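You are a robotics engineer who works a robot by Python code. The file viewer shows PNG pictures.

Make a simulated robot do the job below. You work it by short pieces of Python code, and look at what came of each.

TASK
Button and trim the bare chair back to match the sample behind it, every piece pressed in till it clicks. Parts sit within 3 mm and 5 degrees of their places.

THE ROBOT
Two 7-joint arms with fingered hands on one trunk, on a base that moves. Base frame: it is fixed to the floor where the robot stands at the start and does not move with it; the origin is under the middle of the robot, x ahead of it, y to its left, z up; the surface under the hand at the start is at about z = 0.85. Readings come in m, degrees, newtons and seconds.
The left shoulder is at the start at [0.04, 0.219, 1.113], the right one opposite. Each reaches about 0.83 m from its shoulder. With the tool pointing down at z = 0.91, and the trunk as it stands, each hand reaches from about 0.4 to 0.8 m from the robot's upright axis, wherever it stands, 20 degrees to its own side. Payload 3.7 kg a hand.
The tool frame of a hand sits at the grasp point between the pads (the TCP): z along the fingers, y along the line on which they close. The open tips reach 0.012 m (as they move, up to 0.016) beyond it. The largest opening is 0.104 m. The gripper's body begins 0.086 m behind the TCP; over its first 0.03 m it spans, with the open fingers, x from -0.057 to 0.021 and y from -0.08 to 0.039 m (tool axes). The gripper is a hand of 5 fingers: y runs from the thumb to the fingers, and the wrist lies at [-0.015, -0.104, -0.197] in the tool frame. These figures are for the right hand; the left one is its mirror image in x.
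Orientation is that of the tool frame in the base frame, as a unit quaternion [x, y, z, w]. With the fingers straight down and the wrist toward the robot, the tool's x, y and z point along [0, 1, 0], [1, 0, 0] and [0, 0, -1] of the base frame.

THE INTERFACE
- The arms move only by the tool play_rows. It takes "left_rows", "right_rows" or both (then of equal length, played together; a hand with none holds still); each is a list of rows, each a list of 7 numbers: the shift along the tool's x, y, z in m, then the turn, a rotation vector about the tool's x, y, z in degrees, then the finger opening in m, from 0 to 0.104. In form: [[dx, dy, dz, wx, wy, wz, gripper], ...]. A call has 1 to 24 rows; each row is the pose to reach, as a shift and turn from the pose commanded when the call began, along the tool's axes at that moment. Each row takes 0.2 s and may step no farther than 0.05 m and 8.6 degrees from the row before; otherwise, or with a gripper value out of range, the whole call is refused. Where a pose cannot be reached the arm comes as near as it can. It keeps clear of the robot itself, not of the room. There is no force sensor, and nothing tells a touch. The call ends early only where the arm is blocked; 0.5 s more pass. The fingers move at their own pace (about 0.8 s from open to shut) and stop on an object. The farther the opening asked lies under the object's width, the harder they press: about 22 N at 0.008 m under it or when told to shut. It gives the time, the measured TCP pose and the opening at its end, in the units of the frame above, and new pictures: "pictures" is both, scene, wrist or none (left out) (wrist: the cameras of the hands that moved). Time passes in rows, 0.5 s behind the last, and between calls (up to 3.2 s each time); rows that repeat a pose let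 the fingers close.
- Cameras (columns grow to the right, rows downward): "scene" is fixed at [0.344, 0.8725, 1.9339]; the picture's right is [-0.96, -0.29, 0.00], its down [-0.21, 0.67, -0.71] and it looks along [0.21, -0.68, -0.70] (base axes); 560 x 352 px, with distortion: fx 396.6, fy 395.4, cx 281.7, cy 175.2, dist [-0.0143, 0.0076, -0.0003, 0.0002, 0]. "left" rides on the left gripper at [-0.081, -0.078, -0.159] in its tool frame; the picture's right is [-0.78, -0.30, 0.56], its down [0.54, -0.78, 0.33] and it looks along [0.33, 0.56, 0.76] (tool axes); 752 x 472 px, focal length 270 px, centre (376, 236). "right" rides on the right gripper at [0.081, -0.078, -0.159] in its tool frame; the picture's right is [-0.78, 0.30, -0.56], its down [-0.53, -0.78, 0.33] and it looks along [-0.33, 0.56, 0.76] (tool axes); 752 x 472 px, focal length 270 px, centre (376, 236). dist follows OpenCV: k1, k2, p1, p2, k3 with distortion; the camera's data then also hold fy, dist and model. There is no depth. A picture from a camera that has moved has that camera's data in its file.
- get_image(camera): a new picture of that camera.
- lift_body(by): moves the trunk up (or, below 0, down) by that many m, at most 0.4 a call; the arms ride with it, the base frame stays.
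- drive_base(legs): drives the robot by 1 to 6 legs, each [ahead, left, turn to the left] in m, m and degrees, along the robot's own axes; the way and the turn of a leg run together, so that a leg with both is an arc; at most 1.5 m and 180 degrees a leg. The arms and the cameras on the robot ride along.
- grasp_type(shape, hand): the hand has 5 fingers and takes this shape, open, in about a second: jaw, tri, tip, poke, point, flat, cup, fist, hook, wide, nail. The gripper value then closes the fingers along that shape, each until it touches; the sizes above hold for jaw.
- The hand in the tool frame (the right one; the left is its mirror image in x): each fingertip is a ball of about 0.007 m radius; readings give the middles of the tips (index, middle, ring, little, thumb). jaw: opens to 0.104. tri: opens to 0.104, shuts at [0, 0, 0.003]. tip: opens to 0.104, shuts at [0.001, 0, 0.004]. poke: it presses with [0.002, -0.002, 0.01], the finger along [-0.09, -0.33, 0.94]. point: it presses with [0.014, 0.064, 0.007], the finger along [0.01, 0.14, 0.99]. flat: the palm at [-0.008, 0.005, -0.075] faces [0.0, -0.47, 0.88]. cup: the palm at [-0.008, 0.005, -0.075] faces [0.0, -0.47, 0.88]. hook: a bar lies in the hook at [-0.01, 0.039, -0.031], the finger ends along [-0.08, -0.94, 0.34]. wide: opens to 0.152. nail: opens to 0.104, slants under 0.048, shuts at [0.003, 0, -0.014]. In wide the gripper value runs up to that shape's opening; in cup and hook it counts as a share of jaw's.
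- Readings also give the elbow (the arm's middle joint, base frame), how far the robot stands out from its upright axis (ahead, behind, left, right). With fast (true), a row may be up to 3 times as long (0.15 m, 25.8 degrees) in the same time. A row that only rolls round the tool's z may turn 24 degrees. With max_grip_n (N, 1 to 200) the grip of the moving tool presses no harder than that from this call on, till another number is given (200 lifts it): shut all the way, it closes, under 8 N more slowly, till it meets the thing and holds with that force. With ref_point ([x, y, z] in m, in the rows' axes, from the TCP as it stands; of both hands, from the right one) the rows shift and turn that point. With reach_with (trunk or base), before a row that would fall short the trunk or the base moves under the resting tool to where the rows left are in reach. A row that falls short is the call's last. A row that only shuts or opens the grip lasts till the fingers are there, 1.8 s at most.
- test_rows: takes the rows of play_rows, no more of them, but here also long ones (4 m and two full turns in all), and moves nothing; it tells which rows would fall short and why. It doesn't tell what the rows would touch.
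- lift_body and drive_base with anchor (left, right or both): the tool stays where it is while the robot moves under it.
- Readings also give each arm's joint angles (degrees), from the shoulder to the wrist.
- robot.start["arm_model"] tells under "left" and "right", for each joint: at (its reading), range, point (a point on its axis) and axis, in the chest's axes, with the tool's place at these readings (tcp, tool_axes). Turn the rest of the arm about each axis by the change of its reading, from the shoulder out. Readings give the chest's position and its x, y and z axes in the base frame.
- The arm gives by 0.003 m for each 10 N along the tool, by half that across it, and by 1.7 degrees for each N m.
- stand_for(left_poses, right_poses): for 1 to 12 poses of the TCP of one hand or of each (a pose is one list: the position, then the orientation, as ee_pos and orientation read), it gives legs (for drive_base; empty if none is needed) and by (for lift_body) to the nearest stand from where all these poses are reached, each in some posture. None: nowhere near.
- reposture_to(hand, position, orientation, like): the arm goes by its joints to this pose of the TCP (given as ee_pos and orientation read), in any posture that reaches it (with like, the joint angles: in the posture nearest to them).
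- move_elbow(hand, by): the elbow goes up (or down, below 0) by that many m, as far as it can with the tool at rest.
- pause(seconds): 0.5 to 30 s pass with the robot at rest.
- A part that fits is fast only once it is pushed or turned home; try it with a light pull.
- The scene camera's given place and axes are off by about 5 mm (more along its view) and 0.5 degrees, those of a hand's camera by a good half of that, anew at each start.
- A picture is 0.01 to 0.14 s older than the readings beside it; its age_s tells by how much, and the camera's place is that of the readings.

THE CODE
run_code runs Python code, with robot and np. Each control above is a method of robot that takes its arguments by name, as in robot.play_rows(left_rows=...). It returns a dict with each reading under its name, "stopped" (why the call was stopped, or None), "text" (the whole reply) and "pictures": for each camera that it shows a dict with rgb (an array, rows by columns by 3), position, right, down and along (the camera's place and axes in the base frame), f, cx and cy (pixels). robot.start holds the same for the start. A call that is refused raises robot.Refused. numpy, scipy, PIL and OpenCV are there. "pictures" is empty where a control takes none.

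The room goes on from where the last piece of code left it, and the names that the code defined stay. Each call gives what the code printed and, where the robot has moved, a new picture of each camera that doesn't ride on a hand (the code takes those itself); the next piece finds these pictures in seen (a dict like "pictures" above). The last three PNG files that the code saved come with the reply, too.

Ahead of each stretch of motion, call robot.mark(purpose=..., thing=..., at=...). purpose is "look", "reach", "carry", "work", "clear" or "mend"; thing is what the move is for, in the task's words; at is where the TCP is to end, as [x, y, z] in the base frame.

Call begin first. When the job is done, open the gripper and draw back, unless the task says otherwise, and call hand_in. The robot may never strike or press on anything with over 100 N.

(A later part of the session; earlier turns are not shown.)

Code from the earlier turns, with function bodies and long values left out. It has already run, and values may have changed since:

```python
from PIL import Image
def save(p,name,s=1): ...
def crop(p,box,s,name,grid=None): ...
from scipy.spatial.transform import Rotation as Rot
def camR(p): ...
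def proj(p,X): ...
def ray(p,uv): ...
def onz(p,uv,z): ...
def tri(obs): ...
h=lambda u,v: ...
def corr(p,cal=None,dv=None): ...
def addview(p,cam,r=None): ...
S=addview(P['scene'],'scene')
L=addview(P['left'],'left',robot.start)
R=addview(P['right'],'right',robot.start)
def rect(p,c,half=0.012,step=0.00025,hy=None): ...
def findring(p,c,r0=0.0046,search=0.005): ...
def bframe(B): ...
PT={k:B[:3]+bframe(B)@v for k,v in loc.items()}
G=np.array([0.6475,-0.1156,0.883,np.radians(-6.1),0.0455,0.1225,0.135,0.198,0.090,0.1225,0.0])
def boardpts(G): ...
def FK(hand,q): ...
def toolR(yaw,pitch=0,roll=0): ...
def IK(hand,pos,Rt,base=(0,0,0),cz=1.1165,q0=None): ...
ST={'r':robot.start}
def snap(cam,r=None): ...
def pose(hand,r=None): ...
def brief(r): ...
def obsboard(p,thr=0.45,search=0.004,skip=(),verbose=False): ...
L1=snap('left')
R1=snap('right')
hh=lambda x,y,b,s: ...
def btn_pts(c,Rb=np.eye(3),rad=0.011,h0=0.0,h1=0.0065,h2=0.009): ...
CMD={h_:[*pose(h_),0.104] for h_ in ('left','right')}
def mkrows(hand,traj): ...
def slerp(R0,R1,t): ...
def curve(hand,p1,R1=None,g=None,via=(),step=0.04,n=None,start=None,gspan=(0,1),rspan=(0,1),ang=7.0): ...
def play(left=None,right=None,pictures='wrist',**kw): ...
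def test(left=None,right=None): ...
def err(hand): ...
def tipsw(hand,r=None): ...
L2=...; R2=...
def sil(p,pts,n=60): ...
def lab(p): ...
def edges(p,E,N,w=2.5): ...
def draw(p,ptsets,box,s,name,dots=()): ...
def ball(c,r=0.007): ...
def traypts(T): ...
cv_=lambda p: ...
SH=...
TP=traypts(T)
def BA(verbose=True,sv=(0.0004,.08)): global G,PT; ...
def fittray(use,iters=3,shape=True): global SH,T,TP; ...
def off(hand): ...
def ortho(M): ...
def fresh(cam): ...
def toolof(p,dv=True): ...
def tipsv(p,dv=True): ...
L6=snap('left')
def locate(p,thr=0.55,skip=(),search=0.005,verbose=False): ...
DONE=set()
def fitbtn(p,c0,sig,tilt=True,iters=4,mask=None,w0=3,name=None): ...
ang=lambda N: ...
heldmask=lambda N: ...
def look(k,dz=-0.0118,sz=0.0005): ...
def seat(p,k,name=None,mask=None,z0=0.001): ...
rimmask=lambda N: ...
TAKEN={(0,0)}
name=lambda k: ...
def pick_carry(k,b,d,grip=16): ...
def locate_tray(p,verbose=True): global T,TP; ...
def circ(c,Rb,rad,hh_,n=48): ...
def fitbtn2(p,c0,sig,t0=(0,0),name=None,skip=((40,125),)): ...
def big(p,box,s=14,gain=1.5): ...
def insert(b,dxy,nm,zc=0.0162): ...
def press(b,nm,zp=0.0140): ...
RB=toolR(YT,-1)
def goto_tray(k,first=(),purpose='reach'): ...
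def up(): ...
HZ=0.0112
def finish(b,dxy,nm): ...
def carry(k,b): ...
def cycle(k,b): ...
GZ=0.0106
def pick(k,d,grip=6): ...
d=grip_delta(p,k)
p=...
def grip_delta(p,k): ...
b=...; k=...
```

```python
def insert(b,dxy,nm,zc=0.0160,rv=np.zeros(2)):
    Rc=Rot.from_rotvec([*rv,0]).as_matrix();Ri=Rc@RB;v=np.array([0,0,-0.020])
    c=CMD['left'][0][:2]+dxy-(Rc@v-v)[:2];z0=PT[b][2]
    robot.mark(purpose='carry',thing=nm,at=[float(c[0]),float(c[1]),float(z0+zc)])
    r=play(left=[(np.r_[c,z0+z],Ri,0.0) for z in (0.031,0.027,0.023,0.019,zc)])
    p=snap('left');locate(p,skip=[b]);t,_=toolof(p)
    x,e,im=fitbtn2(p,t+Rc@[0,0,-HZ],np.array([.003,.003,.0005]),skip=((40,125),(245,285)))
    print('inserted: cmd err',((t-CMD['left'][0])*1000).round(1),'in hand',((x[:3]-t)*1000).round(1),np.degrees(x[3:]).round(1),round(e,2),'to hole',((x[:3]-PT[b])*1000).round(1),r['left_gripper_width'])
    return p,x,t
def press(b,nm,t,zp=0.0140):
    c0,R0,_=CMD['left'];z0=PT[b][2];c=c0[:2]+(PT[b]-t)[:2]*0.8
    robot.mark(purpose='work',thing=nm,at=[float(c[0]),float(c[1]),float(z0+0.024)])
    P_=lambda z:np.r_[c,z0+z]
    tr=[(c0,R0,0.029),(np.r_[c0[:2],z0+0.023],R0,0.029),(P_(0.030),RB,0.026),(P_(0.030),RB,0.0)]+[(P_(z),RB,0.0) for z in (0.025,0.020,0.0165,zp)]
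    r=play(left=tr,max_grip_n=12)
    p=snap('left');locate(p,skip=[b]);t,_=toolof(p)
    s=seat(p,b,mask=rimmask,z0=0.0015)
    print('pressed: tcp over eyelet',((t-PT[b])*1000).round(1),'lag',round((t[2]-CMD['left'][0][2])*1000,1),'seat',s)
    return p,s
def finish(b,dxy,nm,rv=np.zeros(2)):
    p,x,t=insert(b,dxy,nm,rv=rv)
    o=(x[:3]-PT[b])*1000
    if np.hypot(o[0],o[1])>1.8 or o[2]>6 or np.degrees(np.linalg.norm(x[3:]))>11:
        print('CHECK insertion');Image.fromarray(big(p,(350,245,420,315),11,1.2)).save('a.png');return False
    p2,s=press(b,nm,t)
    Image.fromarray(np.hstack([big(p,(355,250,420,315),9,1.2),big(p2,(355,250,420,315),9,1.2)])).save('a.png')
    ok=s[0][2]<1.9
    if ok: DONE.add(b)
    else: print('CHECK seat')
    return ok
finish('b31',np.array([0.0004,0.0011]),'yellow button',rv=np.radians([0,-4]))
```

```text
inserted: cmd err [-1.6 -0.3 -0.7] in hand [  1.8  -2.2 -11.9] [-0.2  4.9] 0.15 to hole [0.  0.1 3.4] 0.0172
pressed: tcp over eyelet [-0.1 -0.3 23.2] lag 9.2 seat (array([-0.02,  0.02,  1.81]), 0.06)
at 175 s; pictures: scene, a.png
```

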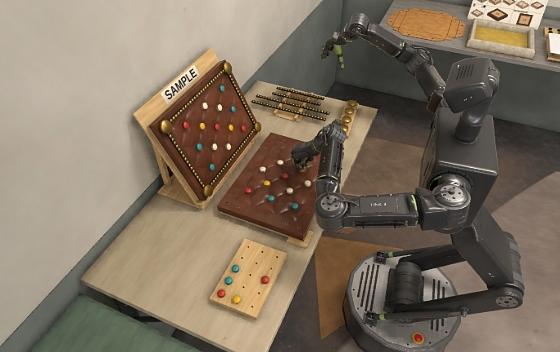

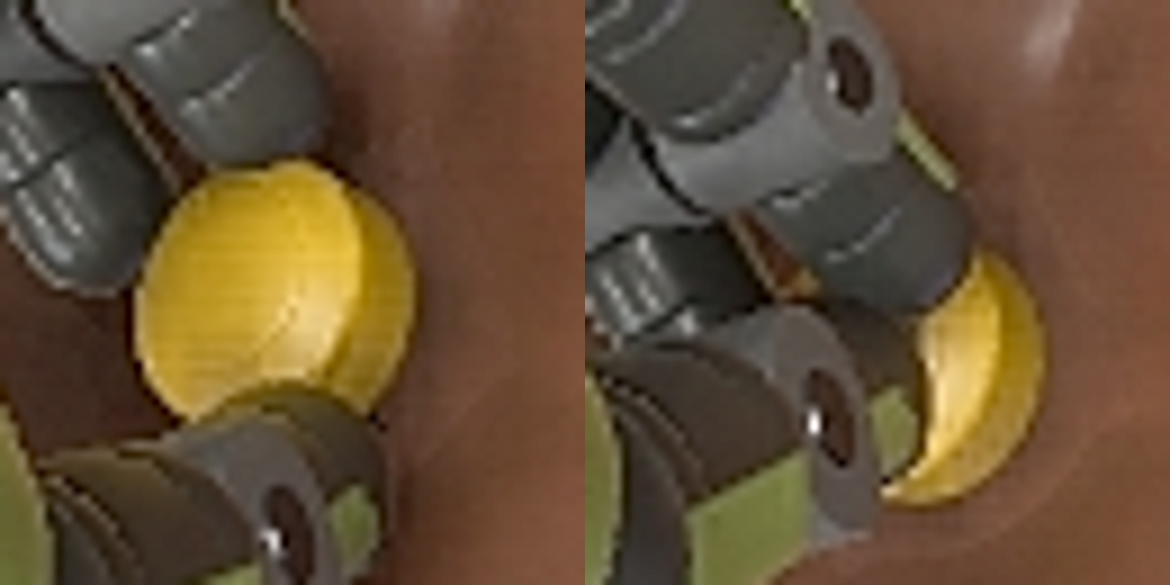

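```python
def cycle(k,b):
    print('==',name(k),k,b)
    p=goto_tray(k,up());d=grip_delta(p,k)
    if np.abs(d).max()>0.005: print('CHECK tray');save(p,'a.png',2);return False
    if not pick(k,d): print('CHECK grip');Image.fromarray(big(snap('left'),(350,245,420,315),11,1.2)).save('a.png');return False
    p,dxy,tilt=carry(k,b)
    if tilt>8 or np.abs(dxy).max()>0.005: print('CHECK held',dxy);Image.fromarray(big(p,(350,245,420,315),11,1.2)).save('a.png');return False
    return finish(b,dxy,name(k))
HOV=np.array([0.0012,0.002,0.034])
for k,b in [((2,0),'b02'),((3,0),'b22'),((2,2),'b42')]:
    if not cycle(k,b): break
print(DONE)
```

```text
== teal button (2, 0) b02
no eyelets
tray locate 0 2 0.43 [0.4 0.3 0.7] tray mid [0.6259 0.2943] -5.32
vision tcp - cmd [-1.  -1.3 -0.6]
button vs grid [ 0.  -0.1  0. ] 0.16 shift [ 0.4 -0.8 -2.4]
gripped 0.0139 0.0332 [-0.0084  0.015   0.004   0.0085  0.0138  0.0039 -0.0007 -0.0188  0.0043] z 0.8807 0.8797
held 0.013 0.031
locate 3 rms 0.032 [ 0.4 -0.4 -0.3]
  in hand [ -0.8  -2.4 -11.3] [-0.9 -1.7] 0.28 tip to hole [ 0.7  0.2 12.1]
  in hand [ -0.8  -2.4 -11.2] [1.9 1.5] 0.15 tip to hole [ 0.2  0.6 12.1]
inserted: cmd err [-0.7 -0.1 -0.9] in hand [ -0.8  -2.2 -11.3] [2.8 1.9] 0.17 to hole [-0.7 -0.7  3.8] 0.0131
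pressed: tcp over eyelet [-0.6  0.5 23.5] lag 9.5 seat (array([-0.01,  0.01,  1.17]), 0.05)
== teal button (3, 0) b22
no eyelets
tray locate 0 3 0.53 [0. 0. 0.] tray mid [0.6259 0.2942] -5.3
vision tcp - cmd [-0.4 -0.5  1.2]
button vs grid [-0.  -0.3  0. ] 0.17 shift [-0.1 -0.  -3.1]
gripped 0.0167 0.0318 [-0.0098  0.0145  0.0032  0.0099  0.0146  0.0042  0.0005 -0.0172  0.0025] z 0.8791 0.879
held 0.0167 0.0313
locate 5 rms 0.09000000000000001 [-0.1  0.5 -0.8]
  in hand [ -0.   -1.5 -11.3] [-0.5 -1.6] 0.22 tip to hole [-0.5 -0.7 11.6]
  in hand [ -0.1  -1.5 -11.2] [0.9 1.3] 0.18 tip to hole [-1.  -0.5 11.7]
inserted: cmd err [-2.  -0.3 -1.5] in hand [ -0.2  -1.8 -10.9] [1.9 3.5] 0.16 to hole [-0.3  0.4  3.6] 0.0182
pressed: tcp over eyelet [ 0.4  0.  23.3] lag 9.3 seat (array([-0.03,  0.03,  1.35]), 0.05)
== red button (2, 2) b42
tray locate 1 1 0.06 [ 0.5  0.6 -0.2] tray mid [0.627  0.2937] -5.28
vision tcp - cmd [-0.  -0.9 -1.2]
button vs grid [ 0.  0. -0.] 0.21 shift [ 0.6  0.2 -2.4]
gripped 0.022 0.0324 [-0.0092  0.0172  0.0039  0.0087  0.0157  0.0032 -0.0005 -0.016   0.0014] z 0.8805 0.8797
held 0.0198 0.032
locate 7 rms 0.12 [0.3 0.7 0. ]
  in hand [  1.8  -1.9 -11.3] [-0.8  1.2] 0.19 tip to hole [ 0.4  1.1 11.6]
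  in hand [  1.8  -1.9 -11.2] [0.2 5.2] 0.15 tip to hole [-0.2  1.3 11.8]
inserted: cmd err [-2.5  0.1 -1.8] in hand [  1.6  -1.2 -11.2] [2.7 4.7] 0.13 to hole [ 0.2 -0.3  3. ] 0.0196
pressed: tcp over eyelet [ 0.4 -0.9 23.6] lag 9.6 seat (array([ 0.01, -0.01,  1.43]), 0.05)
{'b40', 'b31', 'b01', 'b30', 'b10', 'b42', 'b22', 'b21', 'b11', 'b41', 'b02', 'b00', 'b20'}
at 228 s; pictures: scene, a.png
```

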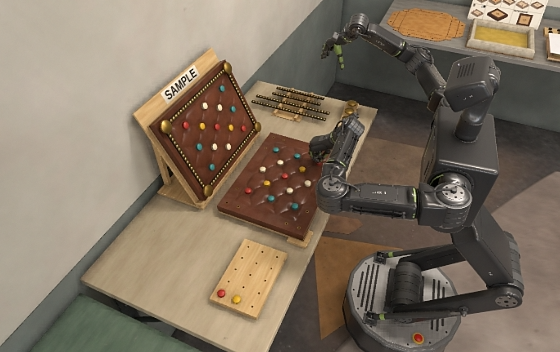

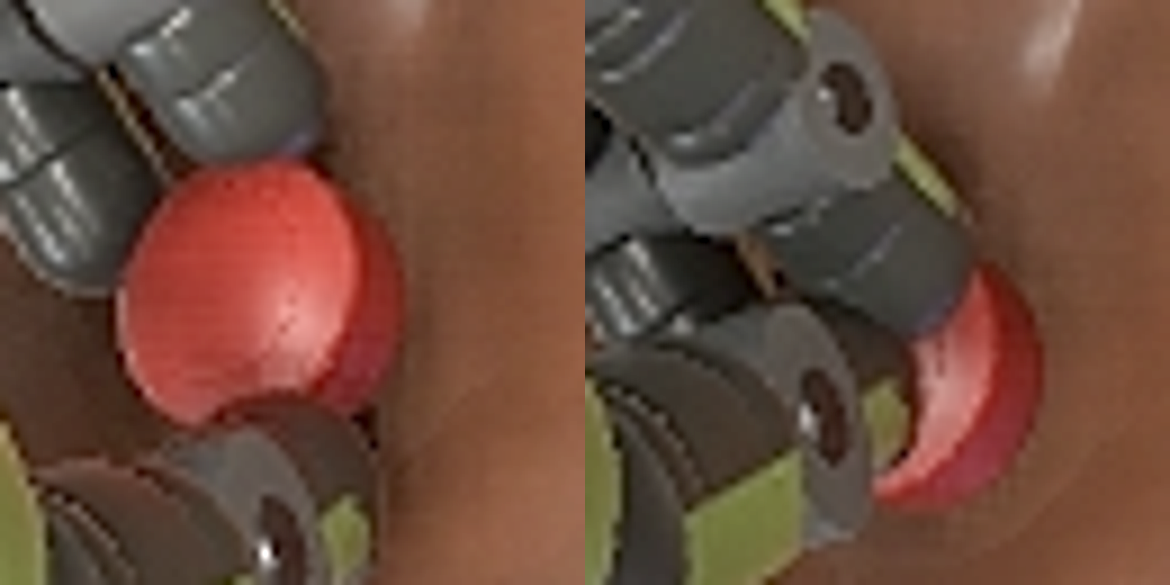

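```python
R3=fresh('right');print(R3['position'],R2['position'])
crop(R3,(110,65,340,230),6,'a.png',10);crop(R3,(110,215,340,380),6,'b.png',10);crop(R3,(20,365,340,472),5,'c.png',10)
```

```text
[ 0.5798 -0.5461  1.2389] [ 0.5813 -0.5479  1.2376]
at 228 s; pictures: a.png, b.png, c.png
```

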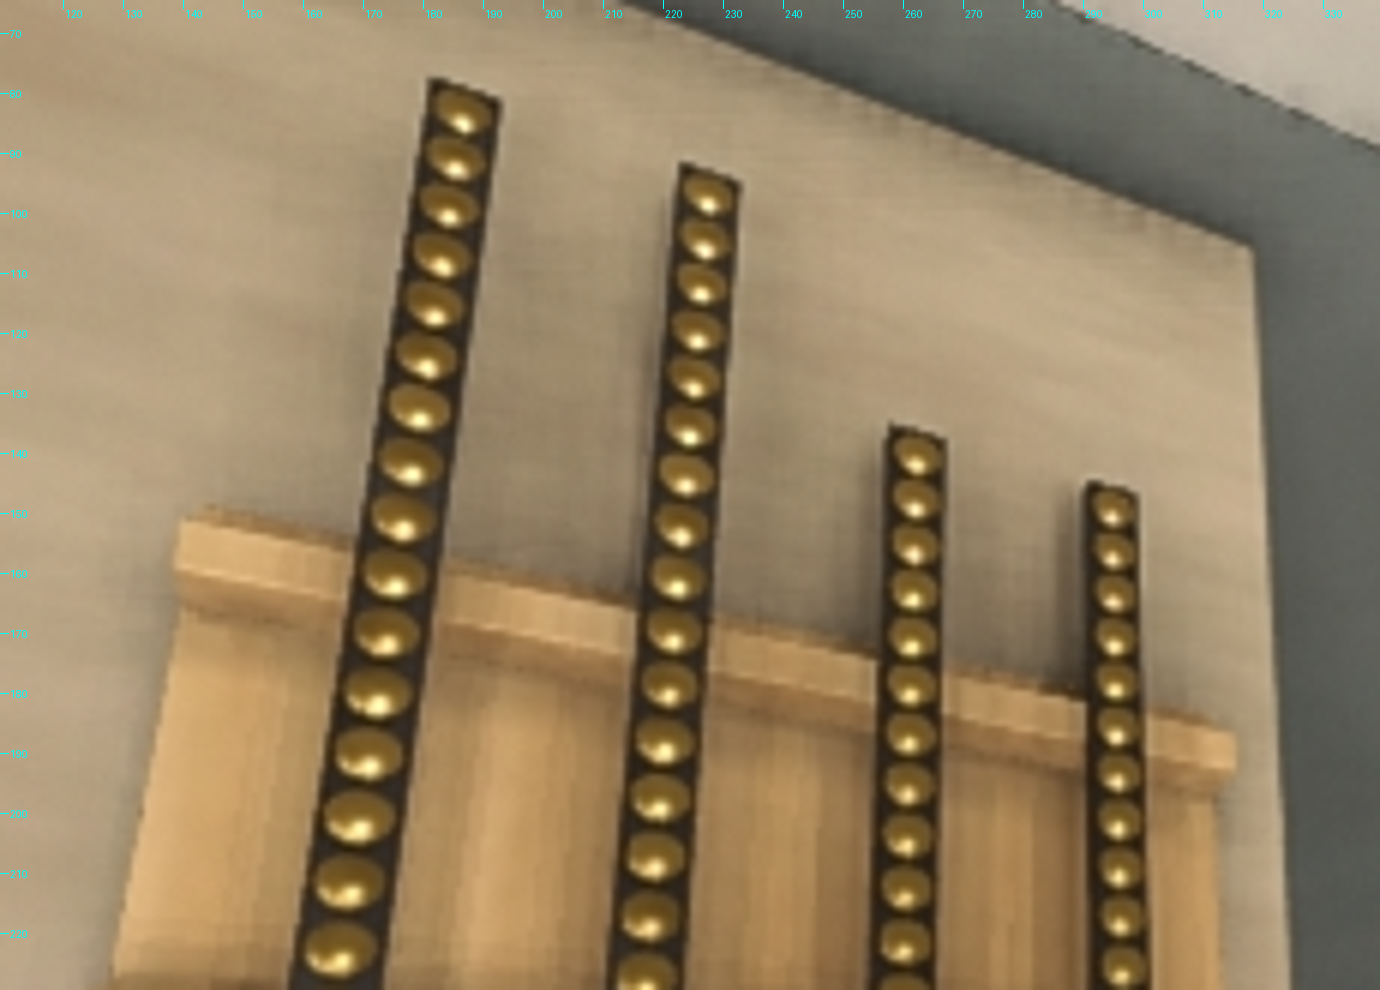

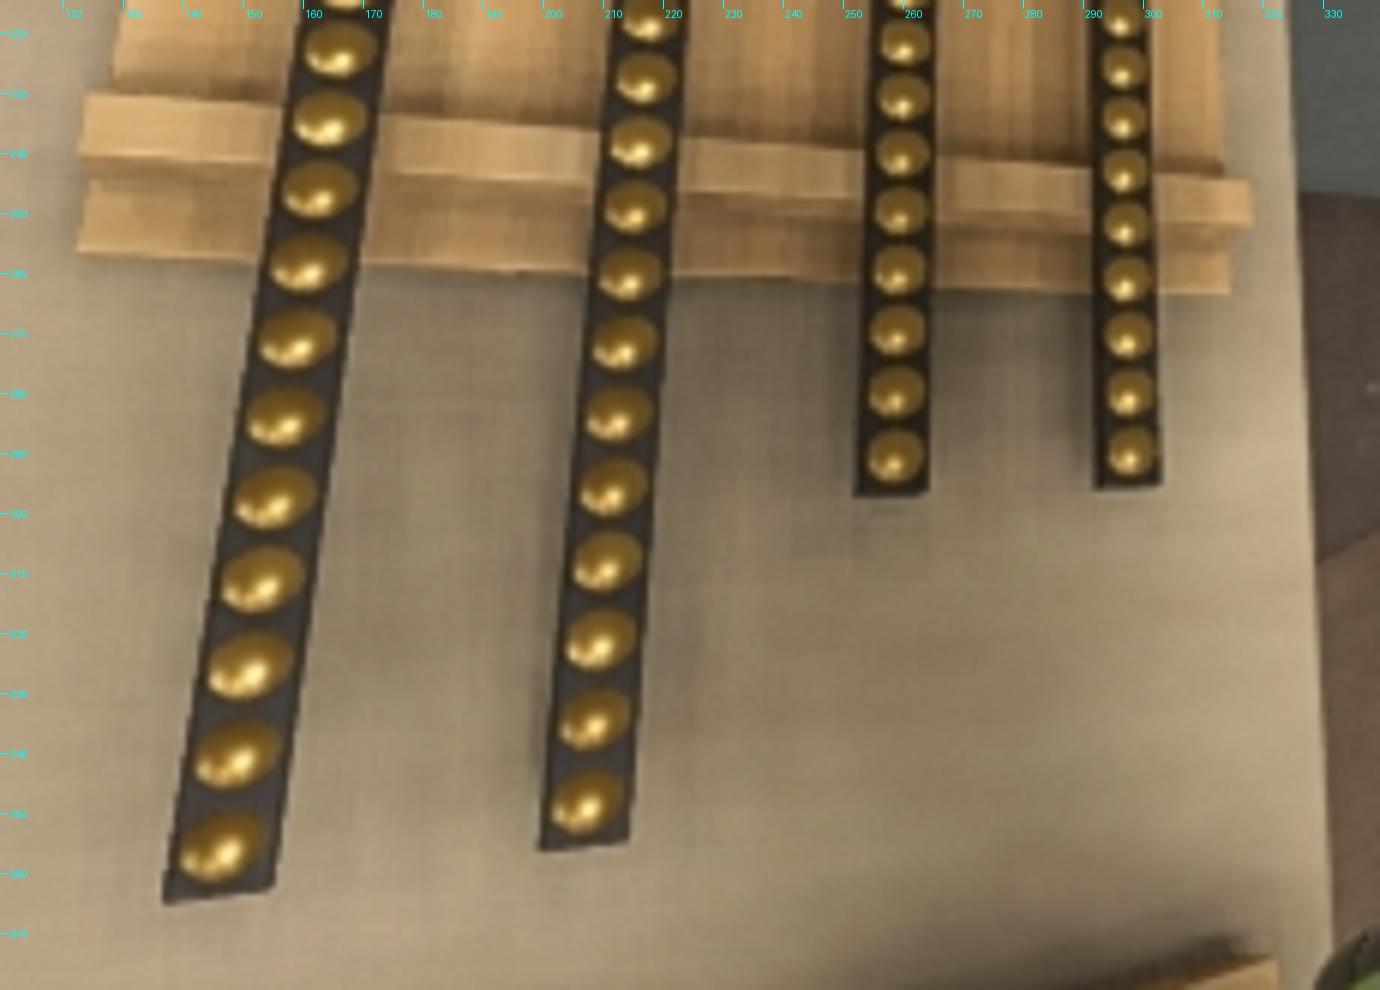

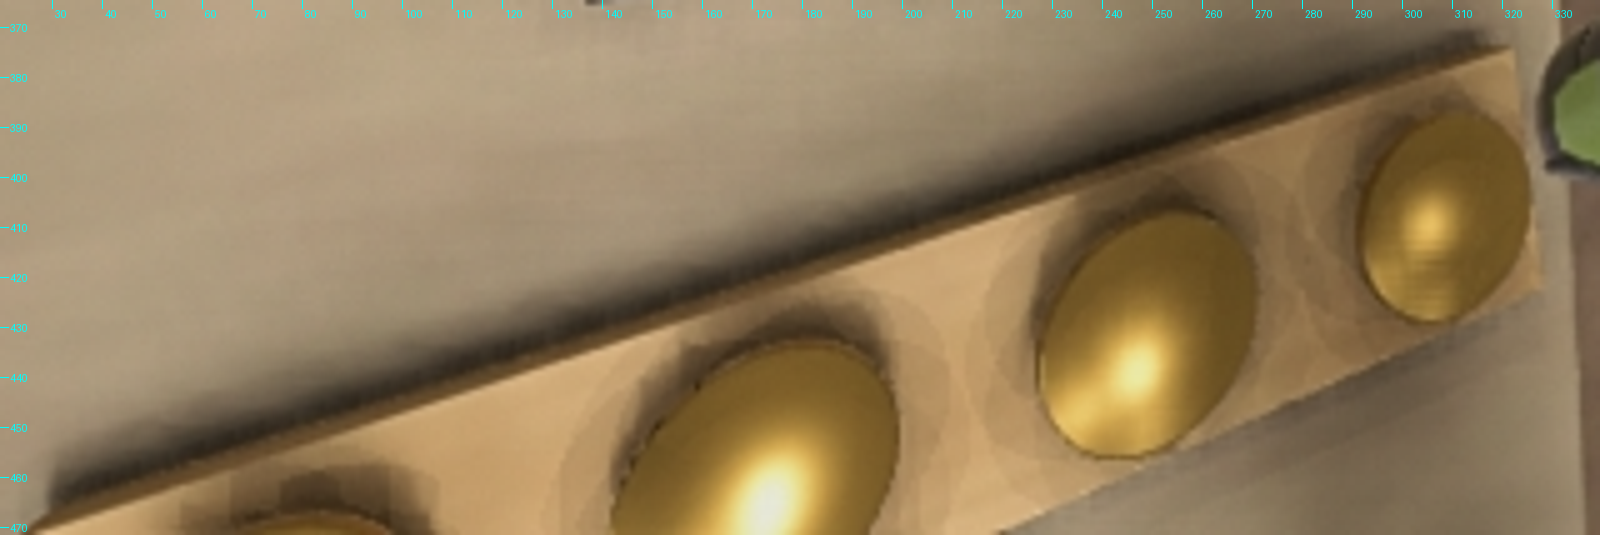

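```python
a_=lambda x,y:hh(x,y,(110,65),6);b_=lambda x,y:hh(x,y,(110,215),6)
q=corr(R3);qs=corr(S)
ends={'L1':((a_(430,77),a_(502,100)),(b_(162,904),b_(275,886)),(250.5,100.7),(325.5,119.3)),
'L2':((a_(680,161),a_(742,183)),(b_(538,852),b_(629,840)),(255.5,95),None),
'S1':((a_(889,424),a_(947,439)),(b_(853,497),b_(929,493)),(271.5,92.5),(320,103.5)),
'S2':((a_(1087,480),a_(1138,494)),(b_(1094,490),b_(1162,485)),(275.5,87),(324,98.2))}
for k,(f,n,sf,sn) in ends.items():
    print(k,'far',*tri([(q,(f[0]+f[1])/2),(qs,np.array(sf))]))
    if sn: print(k,'near',*tri([(q,(n[0]+n[1])/2),(qs,np.array(sn))]))
    for z in (0.88,0.885):
        F=[onz(q,u,z) for u in f];N=[onz(q,u,z) for u in n];A=np.mean(F,0);Bn=np.mean(N,0)
        print('  z',z,'mid',(A+Bn)/2,'len',np.linalg.norm(A-Bn).round(4),'w',np.linalg.norm(F[0]-F[1]).round(4),np.linalg.norm(N[0]-N[1]).round(4),'yaw',np.degrees(np.arctan2(*(A-Bn)[1::-1])).round(2))
c_=lambda x,y:hh(x,y,(310,230),5)
print('rack base corner',*tri([(q,b_(77,253)),(cv_(R1),c_(378,261))]))
print('rail top',*tri([(q,b_(78,155)),(cv_(R1),c_(412,231))]))
for u in [a_(181,518),a_(175,568),b_(87,94),b_(78,155),a_(1236,733),b_(1250,181)]: print(onz(q,u,0.877))
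d_=lambda x,y:hh(x,y,(20,365),5)
print('boss2',*tri([(q,d_(755,462)),(cv_(R1),c_(359,868))]))
print('boss3',*tri([(q,d_(1148,335)),(cv_(R1),c_(509,934)),(cv_(R),hh(765,487,(390,340),9))]))
print('boss4',*tri([(q,d_(1447,217)),(cv_(R1),c_(645,993))]))
print('boss tray corner',*tri([(q,d_(1540,290)),(cv_(R1),c_(659,1100)),(cv_(R),hh(963,755,(390,340),9))]))
```

```text
L1 far [ 0.9439 -0.5622  0.8709] [array([ 0. , -0.1]), array([0., 0.])]
L1 near [ 0.5785 -0.5237  0.8738] [array([0. , 0.1]), array([0., 0.])]
  z 0.88 mid [ 0.7567 -0.543   0.88  ] len 0.3581 w 0.0135 0.0137 yaw -6.04
  z 0.885 mid [ 0.7543 -0.5431  0.885 ] len 0.3531 w 0.0133 0.0135 yaw -6.04
L2 far [ 0.9377 -0.6126  0.8718] [array([-0. ,  0.1]), array([0., 0.])]
  z 0.88 mid [ 0.7517 -0.5922  0.88  ] len 0.3584 w 0.0135 0.0136 yaw -6.09
  z 0.885 mid [ 0.7493 -0.5916  0.885 ] len 0.3534 w 0.0133 0.0134 yaw -6.09
S1 far [ 0.8725 -0.6567  0.8708] [array([-0.,  0.]), array([0., 0.])]
S1 near [ 0.6281 -0.6289  0.877 ] [array([-0.1, -0.4]), array([0.1, 0. ])]
  z 0.88 mid [ 0.7462 -0.6412  0.88  ] len 0.2395 w 0.0138 0.0146 yaw -6.16
  z 0.885 mid [ 0.744 -0.64   0.885] len 0.2362 w 0.0136 0.0144 yaw -6.16
S2 far [ 0.8685 -0.7078  0.8703] [array([ 0.1, -0.5]), array([0.1, 0.2])]
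S2 near [ 0.6219 -0.6791  0.875 ] [array([0.1, 0.4]), array([-0.1,  0. ])]
  z 0.88 mid [ 0.7409 -0.6903  0.88  ] len 0.2395 w 0.0139 0.0153 yaw -6.21
  z 0.885 mid [ 0.7387 -0.6883  0.885 ] len 0.2361 w 0.0137 0.0151 yaw -6.21
rack base corner [ 0.6932 -0.5008  0.8525] [array([-0. , -0.1]), array([0., 0.])]
rail top [ 0.7058 -0.5027  0.8678] [array([0.4, 0.9]), array([ 0.1, -0.5])]
[ 0.8132 -0.5147  0.877 ]
[ 0.8019 -0.514   0.877 ]
[ 0.7149 -0.5043  0.877 ]
[ 0.7037 -0.5035  0.877 ]
[ 0.7908 -0.7294  0.877 ]
[ 0.6929 -0.7184  0.877 ]
boss2 [ 0.4929 -0.5432  0.8819] [array([0.9, 1.7]), array([-0.2, -1.2])]
boss3 [ 0.4905 -0.6074  0.8838] [array([-0.3, -0.4]), array([0.1, 0.1]), array([0. , 0.2])]
boss4 [ 0.4897 -0.673   0.8825] [array([-0.4, -0.5]), array([0.2, 0.5])]
boss tray corner [ 0.4619 -0.699   0.8702] [array([ 0.1, -0.1]), array([-0.1,  0.7]), array([-0. , -0.5])]
at 228 s; pictures: none, as the robot has not moved
```

```python
tob=lambda X:(np.array(X)-G[:3])@bframe(G)
e_=lambda x,y:hh(x,y,(330,0),8);f_=lambda x,y:hh(x,y,(180,20),7);g_=lambda x,y:hh(x,y,(520,0),8)
X,e=tri([(cv_(L2),e_(620,388)),(cv_(L6),f_(555,1122)),(cv_(L1),h(741,400)),(cv_(L),h(846,237))]);print('sample boss BL',tob(X),e)
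X,e=tri([(cv_(L1),g_(885,298)),(cv_(R1),h(714,342)),(cv_(R),h(845,377))]);print('sample boss BR',tob(X),e)
X,e=tri([(cv_(L1),h(490,102)),(cv_(S),np.array([165.7,125.7]))]);print('sample boss TL',tob(X),e)
X,e=tri([(cv_(L2),e_(513,735)),(cv_(L),h(828,279))]);print('ledge top left',tob(X),e)
X,e=tri([(cv_(L2),e_(556,790)),(cv_(L),h(835,287))]);print('ledge 2',tob(X),e)
X,e=tri([(cv_(L2),e_(627,895)),(cv_(L),h(842,298))]);print('base front',tob(X),e)
SC={'F':(PT['sF_l']+PT['sF_r'])/2,'N':(PT['sN_l']+PT['sN_r'])/2,'L':(PT['sL_n']+PT['sL_f'])/2,'R':(PT['sR_n']+PT['sR_f'])/2}
RK={'L1':np.array([0.7577,-0.543,0.878]),'L2':np.array([0.7527,-0.5924,0.878]),'S1':np.array([0.747,-0.6417,0.878]),'S2':np.array([0.7418,-0.691,0.878])}
q0=ST['r']['right_joint angles']
tg=[('L1',RK['L1'],-96.5),('S2',RK['S2'],-96.5),('S2up',RK['S2']+[0,0,0.08],-96.5),('F',SC['F'],-6.5),('Fl',PT['sF_l'],-6.5),('N',SC['N'],-6.5),('Nr',PT['sN_r'],-6.5),('R',SC['R'],-96.5),('L',SC['L'],-96.5),('L',SC['L'],83.5)]
for base in [(0.15,-0.22,0),(0.18,-0.25,0),(0.18,-0.25,-10)]:
    print(base)
    for n_,p_,y_ in tg: print('  ',n_,y_,*IK('right',p_+[0,0,0.01],toolR(y_),base,q0=q0))
```

```text
sample boss BL [0.2031 0.1944 0.0331] [array([-0. ,  0.4]), array([-0.2, -0.1]), array([0.2, 0.1]), array([-0. , -0.3])]
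sample boss BR [ 0.202  -0.1939  0.0353] [array([-0.4,  0.3]), array([-0.1, -0.4]), array([0.2, 0.4])]
sample boss TL [0.3205 0.1953 0.2758] [array([0.1, 0.1]), array([-0., -0.])]
ledge top left [0.2027 0.2286 0.0052] [array([ 1.1, -0.1]), array([-0.7,  0. ])]
ledge 2 [ 0.1997  0.2277 -0.0049] [array([ 1.4, -0.1]), array([-0.9, -0. ])]
base front [ 0.2129  0.2293 -0.0369] [array([-0., -0.]), array([0., 0.])]
(0.15, -0.22, 0)
   L1 -96.5 [  96.   23. -112.   51. -104.   99.  -57.] 0.0
   S2 -96.5 [  91.   38. -100.   49. -118.   95.  -72.] 0.0
   S2up -96.5 [ 102.   37. -106.   49. -113.   99.  -77.] 0.0
   F -6.5 [  92.   -9.  -99.   49. -118.   70. -108.] 0.0
   Fl -6.5 [  86.  -23.  -90.   33. -128.   63. -109.] 38.7
   N -6.5 [ 107.  -10. -105.  106. -110.   88.  -55.] 0.0
   Nr -6.5 [ 107.   10. -107.  130. -116.   91.  -52.] 0.0
   R -96.5 [ 109.    4. -121.   81.  -75.  102.  -16.] 0.0
   L -96.5 [  90.  -23.  -90.   50. -101.   90.  -15.] 138.2
   L 83.5 [  95.  -19. -106.   55.  -90.   34. -172.] 57.8
(0.18, -0.25, 0)
   L1 -96.5 [  99.   25. -115.   64. -100.  101.  -47.] 0.0
   S2 -96.5 [  96.   43. -108.   66. -113.   98.  -62.] 0.0
   S2up -96.5 [ 108.   42. -114.   65. -106.  101.  -66.] 0.0
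   F -6.5 [  93.  -12.  -99.   53. -118.   73. -102.] 0.0
   Fl -6.5 [  86.  -23.  -90.   39. -130.   65. -104.] 43.7
   N -6.5 [ 107.  -17. -103.  103. -108.   90.  -52.] 0.0
   Nr -6.5 [ 110.    1. -106.  129. -111.   91.  -44.] 0.0
   R -96.5 [ 108.    1. -118.   84.  -73.  103.   -9.] 0.0
   L -96.5 [ 90. -23. -90.  54. -98.  88. -10.] 149.7
   L 83.5 [  93.  -23. -103.   53.  -92.   36. -172.] 51.9
(0.18, -0.25, -10)
   L1 -96.5 [  95.    7. -111.   46. -103.  100.  -57.] 0.0
   S2 -96.5 [  92.   24. -103.   49. -115.   96.  -69.] 0.0
   S2up -96.5 [ 103.   23. -110.   48. -106.   99.  -73.] 0.0
   F -6.5 [  87.  -23.  -90.   44. -127.   71. -111.] 11.0
   Fl -6.5 [  84.  -23.  -90.   50. -135.   57. -101.] 81.4
   N -6.5 [  96.  -23.  -96.   98. -118.   98.  -63.] 0.0
   Nr -6.5 [ 106.   -5. -103.  123. -114.   91.  -53.] 0.0
   R -96.5 [ 107.  -11. -116.   73.  -75.  104.  -17.] 0.0
   L -96.5 [  88.  -23.  -90.   64. -101.   79.  -11.] 185.8
   L 83.5 [  86.  -23.  -96.   61. -104.   32. -172.] 79.8
at 228 s; pictures: none, as the robot has not moved
```

```python
BS=[np.array([0.494,-0.478,0.88]),np.array([0.4925,-0.543,0.88]),np.array([0.491,-0.608,0.88]),np.array([0.4897,-0.673,0.88])]
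tg=[('L1',RK['L1'],-96.5),('S2',RK['S2'],-96.5),('S2up',RK['S2']+[0,0,0.07],-96.5),('F',SC['F'],-6.5),('Fl',PT['sF_l'],-6.5),('Fl',PT['sF_l'],20),('N',SC['N'],-6.5),('Nup',SC['N']+[0,0,0.06],-6.5),('Nl',PT['sN_l'],-6.5),('Nr',PT['sN_r'],-6.5),('R',SC['R'],-96.5),('Rup',SC['R']+[0,0,0.06],-96.5),('Rn',PT['sR_n'],-96.5),('Rf',PT['sR_f'],-96.5)]
for base in [(0.16,-0.15,0),(0.17,-0.17,0)]:
    print(base)
    for n_,p_,y_ in tg: print('  ',n_,y_,*IK('right',p_+[0,0,0.01],toolR(y_),base,q0=q0))
tg=[('L',SC['L'],-96.5),('Lup',SC['L']+[0,0,0.06],-96.5),('Lf',PT['sL_f'],-96.5),('Ln',PT['sL_n'],-96.5),('B1',BS[0],-50),('B4',BS[3],-50),('B4',BS[3],-10),('cFL',PT['cFL'],-6),('cNL',PT['cNL'],-6),('cFR',PT['cFR'],-6),('cNR',PT['cNR'],-6),('cNR',PT['cNR'],-50)]
for base in [(0.17,0.03,0),(0.17,-0.02,10)]:
    print(base)
    for n_,p_,y_ in tg: print('  ',n_,y_,*IK('right',p_+[0,0,0.01],toolR(y_),base,q0=q0))
Sx=snap('scene');crop(Sx,(330,120,540,352),5,'a.png',10)
```

```text
(0.16, -0.15, 0)
   L1 -96.5 [  93.   32. -103.   54. -114.   99.  -63.] 0.0
   S2 -96.5 [  91.   42. -100.   42. -119.   89.  -81.] 0.0
   S2up -96.5 [  99.   41. -102.   42. -118.   94.  -85.] 0.0
   F -6.5 [  94.    5. -100.   68. -119.   71. -103.] 0.0
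   Fl -6.5 [  88.  -23.  -92.   27. -122.   69. -117.] 0.1
   Fl 20 [  90.  -12.  -95.   40. -109.   57. -140.] 0.0
   N -6.5 [ 106.    2. -105.  121. -113.   91.  -52.] 0.0
   Nup -6.5 [ 120.    3. -103.  120. -101.   85.  -55.] 0.0
   Nl -6.5 [ 104.  -17. -103.   95. -111.   90.  -60.] 0.0
   Nr -6.5 [ 108.   24. -110.  141. -120.   91.  -54.] 0.0
   R -96.5 [ 109.   17. -120.   93.  -81.  102.  -16.] 0.0
   Rup -96.5 [ 120.   15. -123.   92.  -73.  102.  -20.] 0.0
   Rn -96.5 [ 115.   18. -121.  112.  -74.   98.    0.] 0.0
   Rf -96.5 [ 103.   11. -119.   67.  -87.  103.  -34.] 0.0
(0.17, -0.17, 0)
   L1 -96.5 [  92.   33. -101.   59. -115.  102.  -59.] 0.0
   S2 -96.5 [  91.   45.  -99.   51. -120.   93.  -76.] 0.0
   S2up -96.5 [ 101.   44. -106.   51. -115.   97.  -79.] 0.0
   F -6.5 [  94.    3. -101.   68. -119.   72. -101.] 0.0
   Fl -6.5 [  88.  -23.  -90.   31. -125.   70. -113.] 5.4
   Fl 20 [  90.  -15.  -95.   39. -110.   57. -139.] 0.0
   N -6.5 [ 107.   -3. -105.  119. -111.   91.  -50.] 0.0
   Nup -6.5 [ 120.   -2. -102.  118.  -99.   86.  -54.] 0.0
   Nl -6.5 [ 103.  -21. -102.   91. -110.   91.  -60.] 0.0
   Nr -6.5 [ 112.   17. -112.  140. -117.   88.  -48.] 0.0
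   R -96.5 [ 111.   14. -121.   93.  -78.  101.  -13.] 0.0
   Rup -96.5 [ 120.   13. -123.   92.  -70.  102.  -18.] 0.0
   Rn -96.5 [ 115.   14. -120.  112.  -72.   98.    3.] 0.0
   Rf -96.5 [ 103.   10. -116.   68.  -88.  105.  -31.] 0.0
(0.17, 0.03, 0)
   L -96.5 [  97.  -22. -111.   40.  -84.  114.  -27.] 0.0
   Lup -96.5 [ 106.  -23. -117.   39.  -73.  115.  -30.] 0.1
   Lf -96.5 [  89.  -23.  -90.   22. -116.  110.  -44.] 28.8
   Ln -96.5 [ 105.  -18. -113.   68.  -68.  108.   -5.] 0.0
   B1 -50 [  53.  108.  -67.  128. -128.   67.  -94.] 0.0
   B4 -50 [  47.  108.  -68.   89. -105.   42. -133.] 0.0
   B4 -10 [  46.  111.  -71.   91.  -90.   28. -172.] 44.7
   cFL -6 [  93.    2. -100.   61. -118.   70. -106.] 0.0
   cNL -6 [ 105.    0. -105.  117. -114.   90.  -55.] 0.0
   cFR -6 [  87.   60.  -89.   89. -115.   59. -138.] 0.0
   cNR -6 [  27.  105.  -38.  144. -121.   53. -115.] 15.0
   cNR -50 [  56.   73.  -56.  144. -126.  115.  -71.] 16.1
(0.17, -0.02, 10)
   L -96.5 [  97.  -17. -113.   40.  -78.  114.  -21.] 0.0
   Lup -96.5 [ 107.  -19. -122.   40.  -66.  115.  -25.] 0.0
   Lf -96.5 [  89.  -23.  -90.   12. -116.  111.  -44.] 22.0
   Ln -96.5 [ 104.  -15. -115.   66.  -65.  108.   -1.] 0.0
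   B1 -50 [  61.  121.  -79.  140. -131.   68.  -85.] 0.0
   B4 -50 [  53.  125.  -83.  103. -110.   37. -120.] 0.0
   B4 -10 [  61.  127.  -88.  102.  -90.   27. -172.] 35.6
   cFL -6 [  94.    8. -101.   66. -118.   73.  -99.] 0.0
   cNL -6 [ 108.   -0. -107.  114. -109.   91.  -49.] 0.0
   cFR -6 [  82.   72.  -84.  102. -121.   65. -128.] 0.0
   cNR -6 [   5.  132.  -32.  144. -115.   27. -101.] 48.0
   cNR -50 [  92.   72.  -95.  144. -110.  115.  -51.] 40.8
at 228 s; pictures: a.png
```

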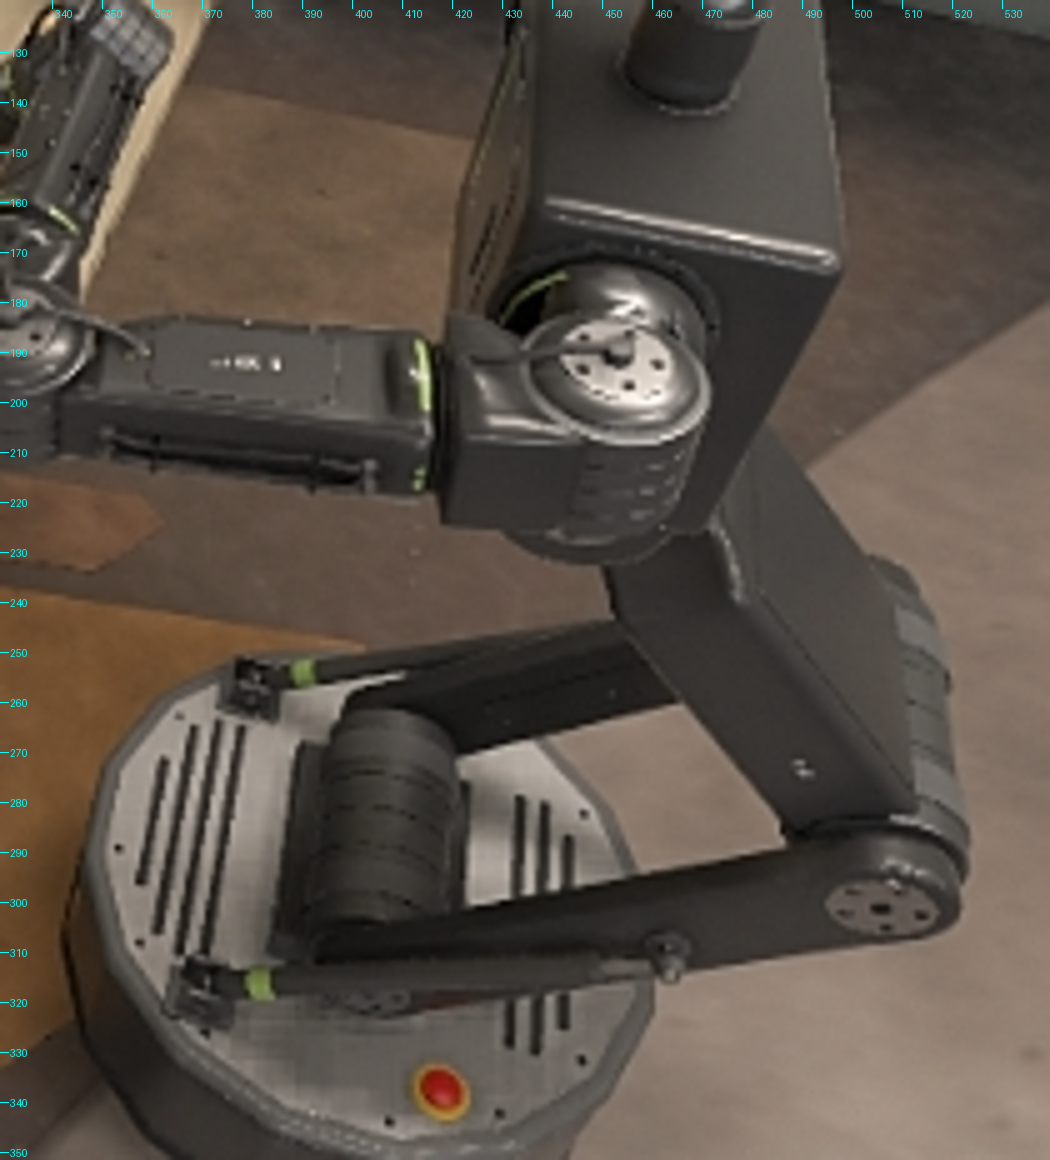

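```python
YS=-96.3
c=CMD['left'][0]
tl=[(c+[0,0,0.010],RB,0.0),(c+[0,0,0.025],RB,0.0)]
tl+=curve('left',[0.60,0.27,0.99],toolR(-45),0.0,via=[c+[0,0.02,0.11]],start=tl[-1])
trr=curve('right',[0.678,-0.543,0.975],toolR(YS,-1),0.104,n=len(tl))
t=test(left=tl,right=trr).split('\n')[0];print(len(tl),t)
if t.startswith('every'):
    robot.mark(purpose='reach',thing='long trim strip',at=[0.678,-0.543,0.975])
    r=play(left=tl,right=trr,max_grip_n=12)
    print(err('left'));print(err('right'),r['right_joint angles'])
    LA=snap('left');RA=snap('right')
    r=robot.grasp_type(shape='tri',hand='right');ST['r']=r
    b0=np.array(r['robot x, y, heading']);pl,pr=pose('left'),pose('right')
    robot.mark(purpose='reach',thing='long trim strip',at=[0.758,-0.543,0.975])
    r=robot.drive_base(legs=[[0.08,0,0]]);ST['r']=r
    print(brief(r),b0,pose('left')[0]-pl[0],pose('right')[0]-pr[0],r['right_fingertips'])
    LB=snap('left');RB_=snap('right')
    save(LB,'l.png',2);save(RA,'a.png',2);save(RB_,'r.png',2)
```

```text
20 every row is in reach
left at [0.6009 0.2715 0.9901] err mm [0.9 1.5 0.1] deg [-0.04  0.11 -0.08] w 0.0002
right at [ 0.6784 -0.5406  0.9739] err mm [ 0.4  2.4 -1.1] deg [-0.25  0.19  0.22] w 0.1035 [95.1, 33.4, -89.2, 55.8, -124.1, 111.8, -69.9]
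time_s=235.2 | stopped=None | robot x, y, heading=[0.1576, -0.1482, 0.0] | chest position=[0.1722, -0.1426, 1.1175] [ 0.0806 -0.1496 -0.1   ] [ 0.079   0.0015 -0.0003] [0.0767 0.0003 0.0006] [[0.0092, 0.0579, 0.0028], [-0.009, 0.0588, 0.0039], [-0.0251, -0.007, -0.0548], [-0.0368, -0.0077, -0.0611], [-0.0002, -0.0606, 0.0025]]
at 235 s; pictures: scene, l.png, a.png, r.png
```

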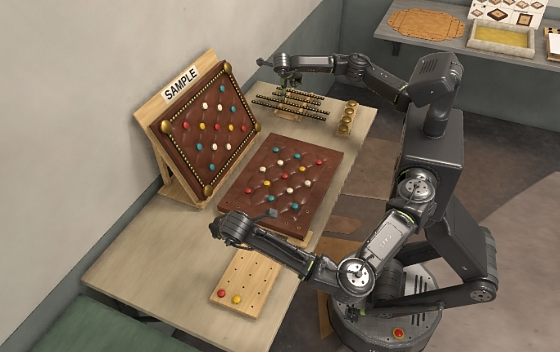

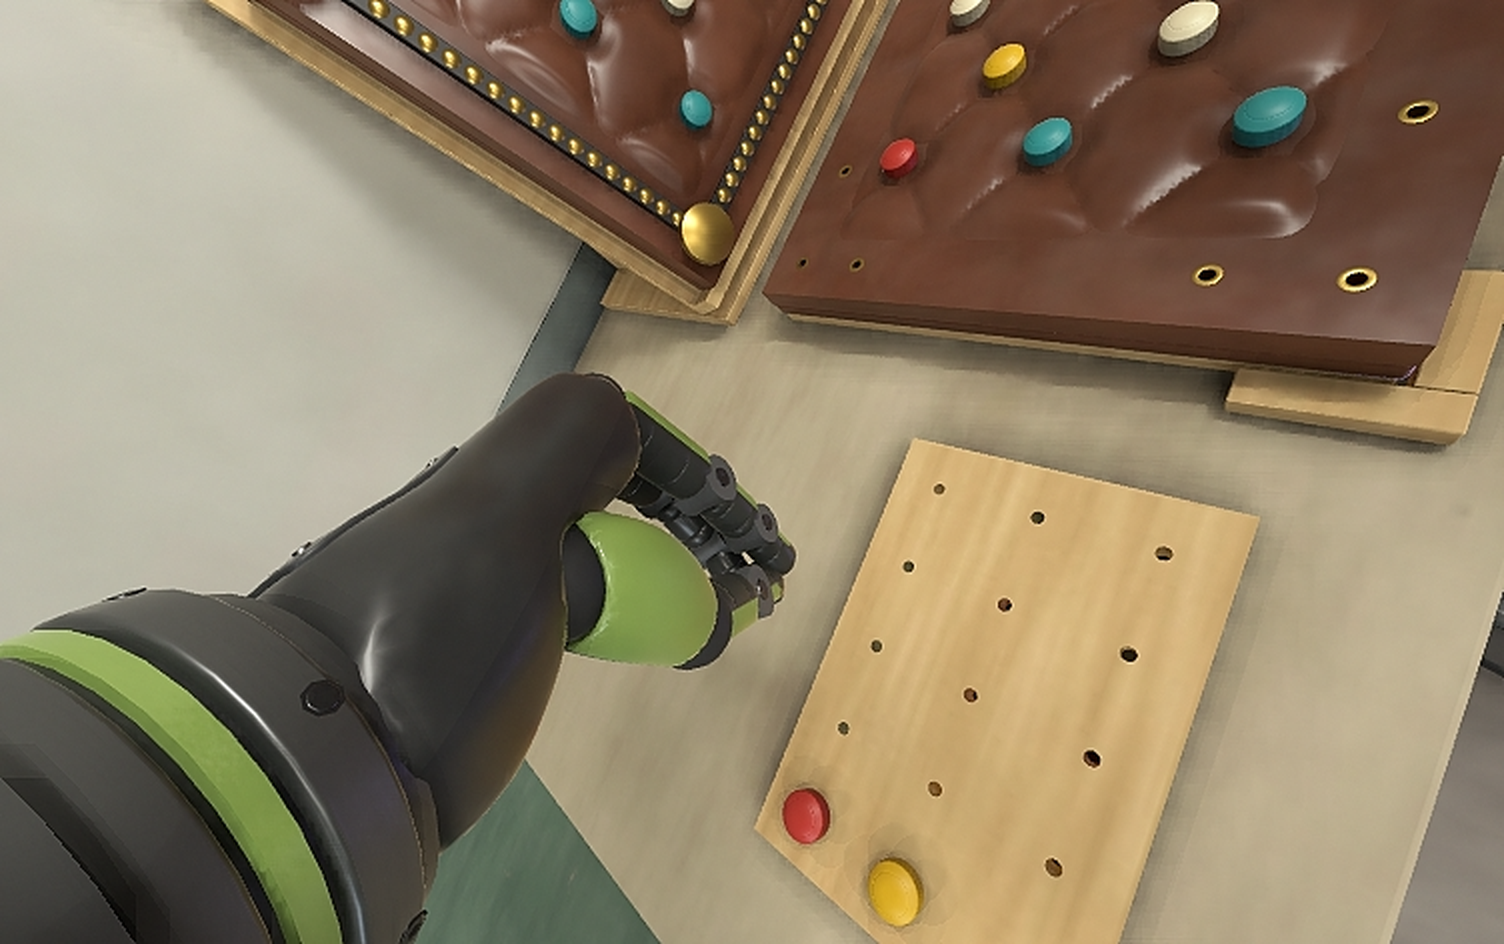

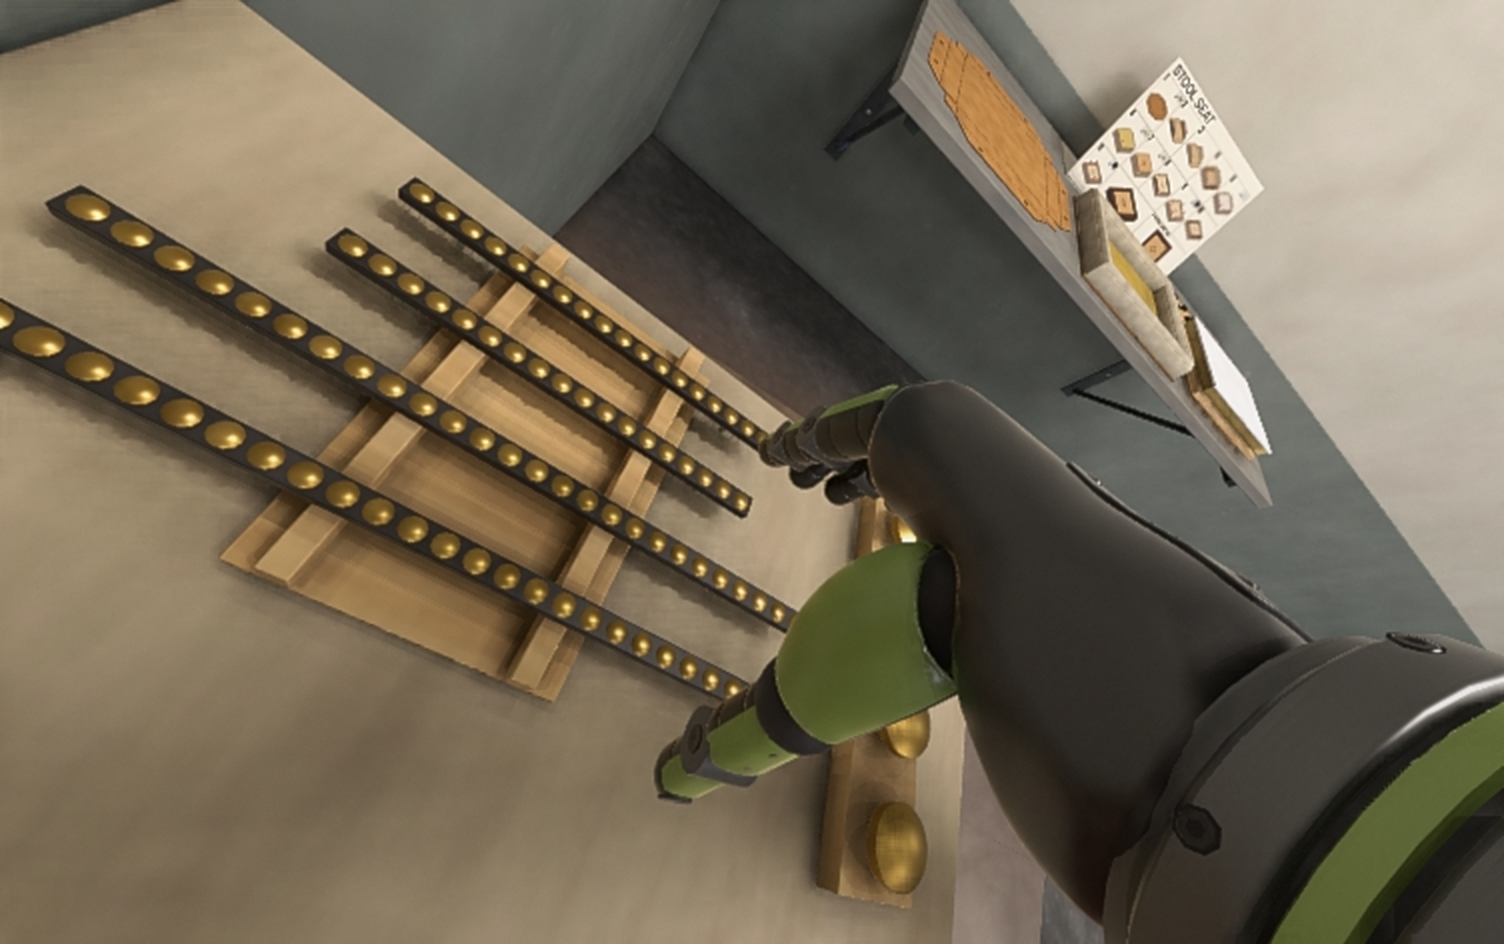

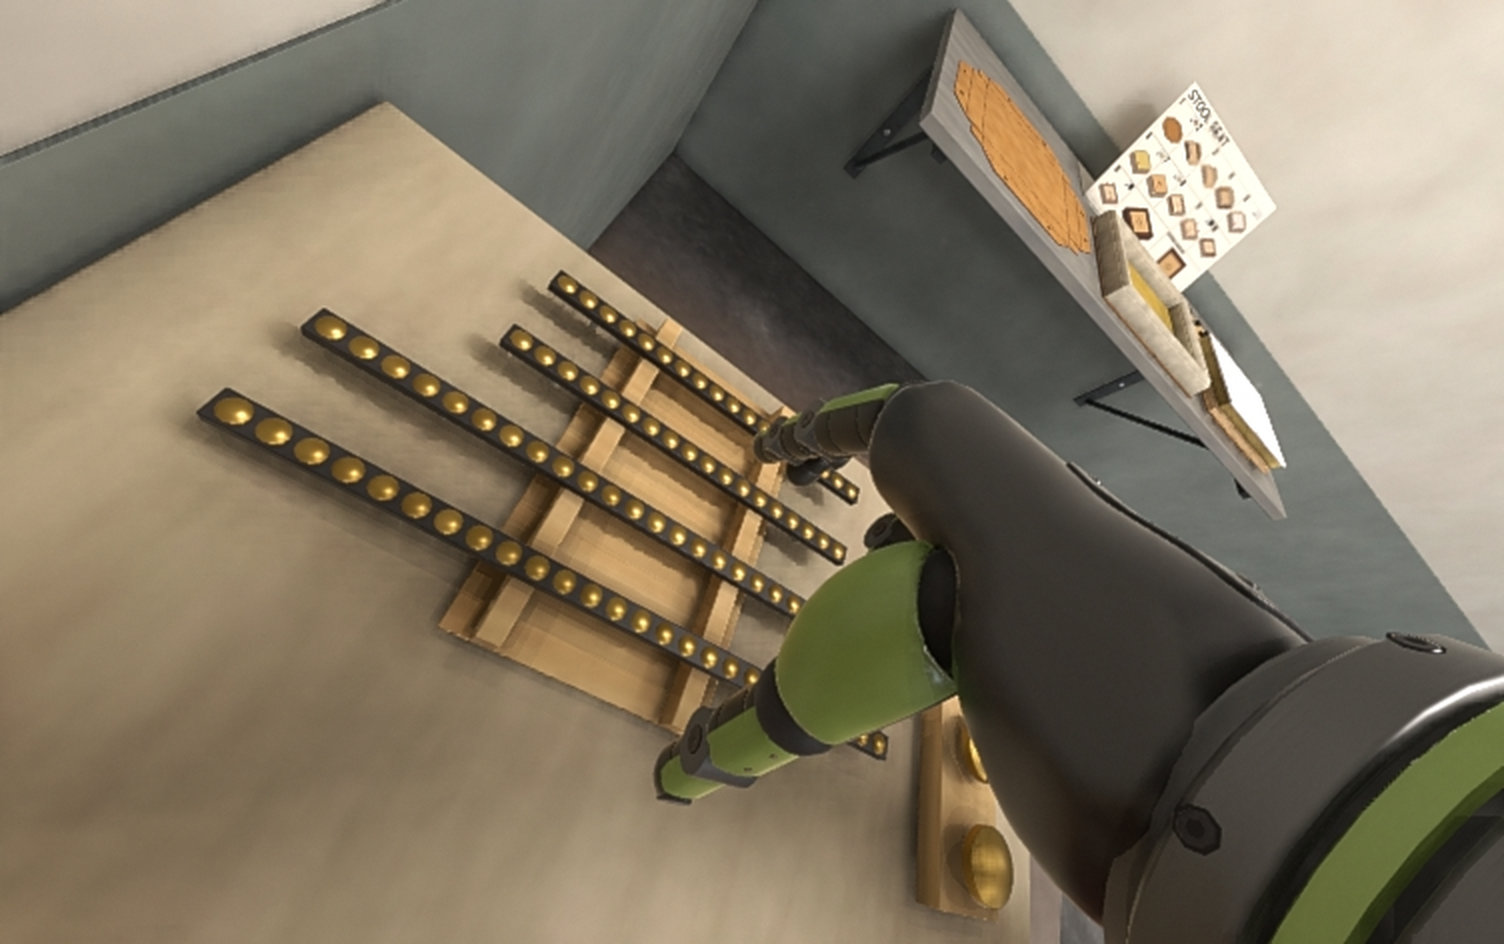

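```python
dB=np.array([0.0775,0.0010,0.0]);Rz=Rot.from_euler('z',0.1,degrees=True).as_matrix()
for h_ in CMD: CMD[h_][0]=CMD[h_][0]+dB;CMD[h_][1]=Rz@CMD[h_][1]
print(err('left'));print(err('right'))
crop(RB_,(90,125,330,290),6,'a.png',10);crop(RA,(10,80,250,245),6,'b.png',10)
```

```text
left at [0.6797 0.2733 0.9896] err mm [ 2.2  2.3 -0.4] deg [ 0.15 -0.06 -0.33] w 0.0002
right at [ 0.7552 -0.5401  0.9745] err mm [-0.3  1.9 -0.5] deg [-0.26  0.07 -0.11] w 0.1021
at 235 s; pictures: a.png, b.png
```

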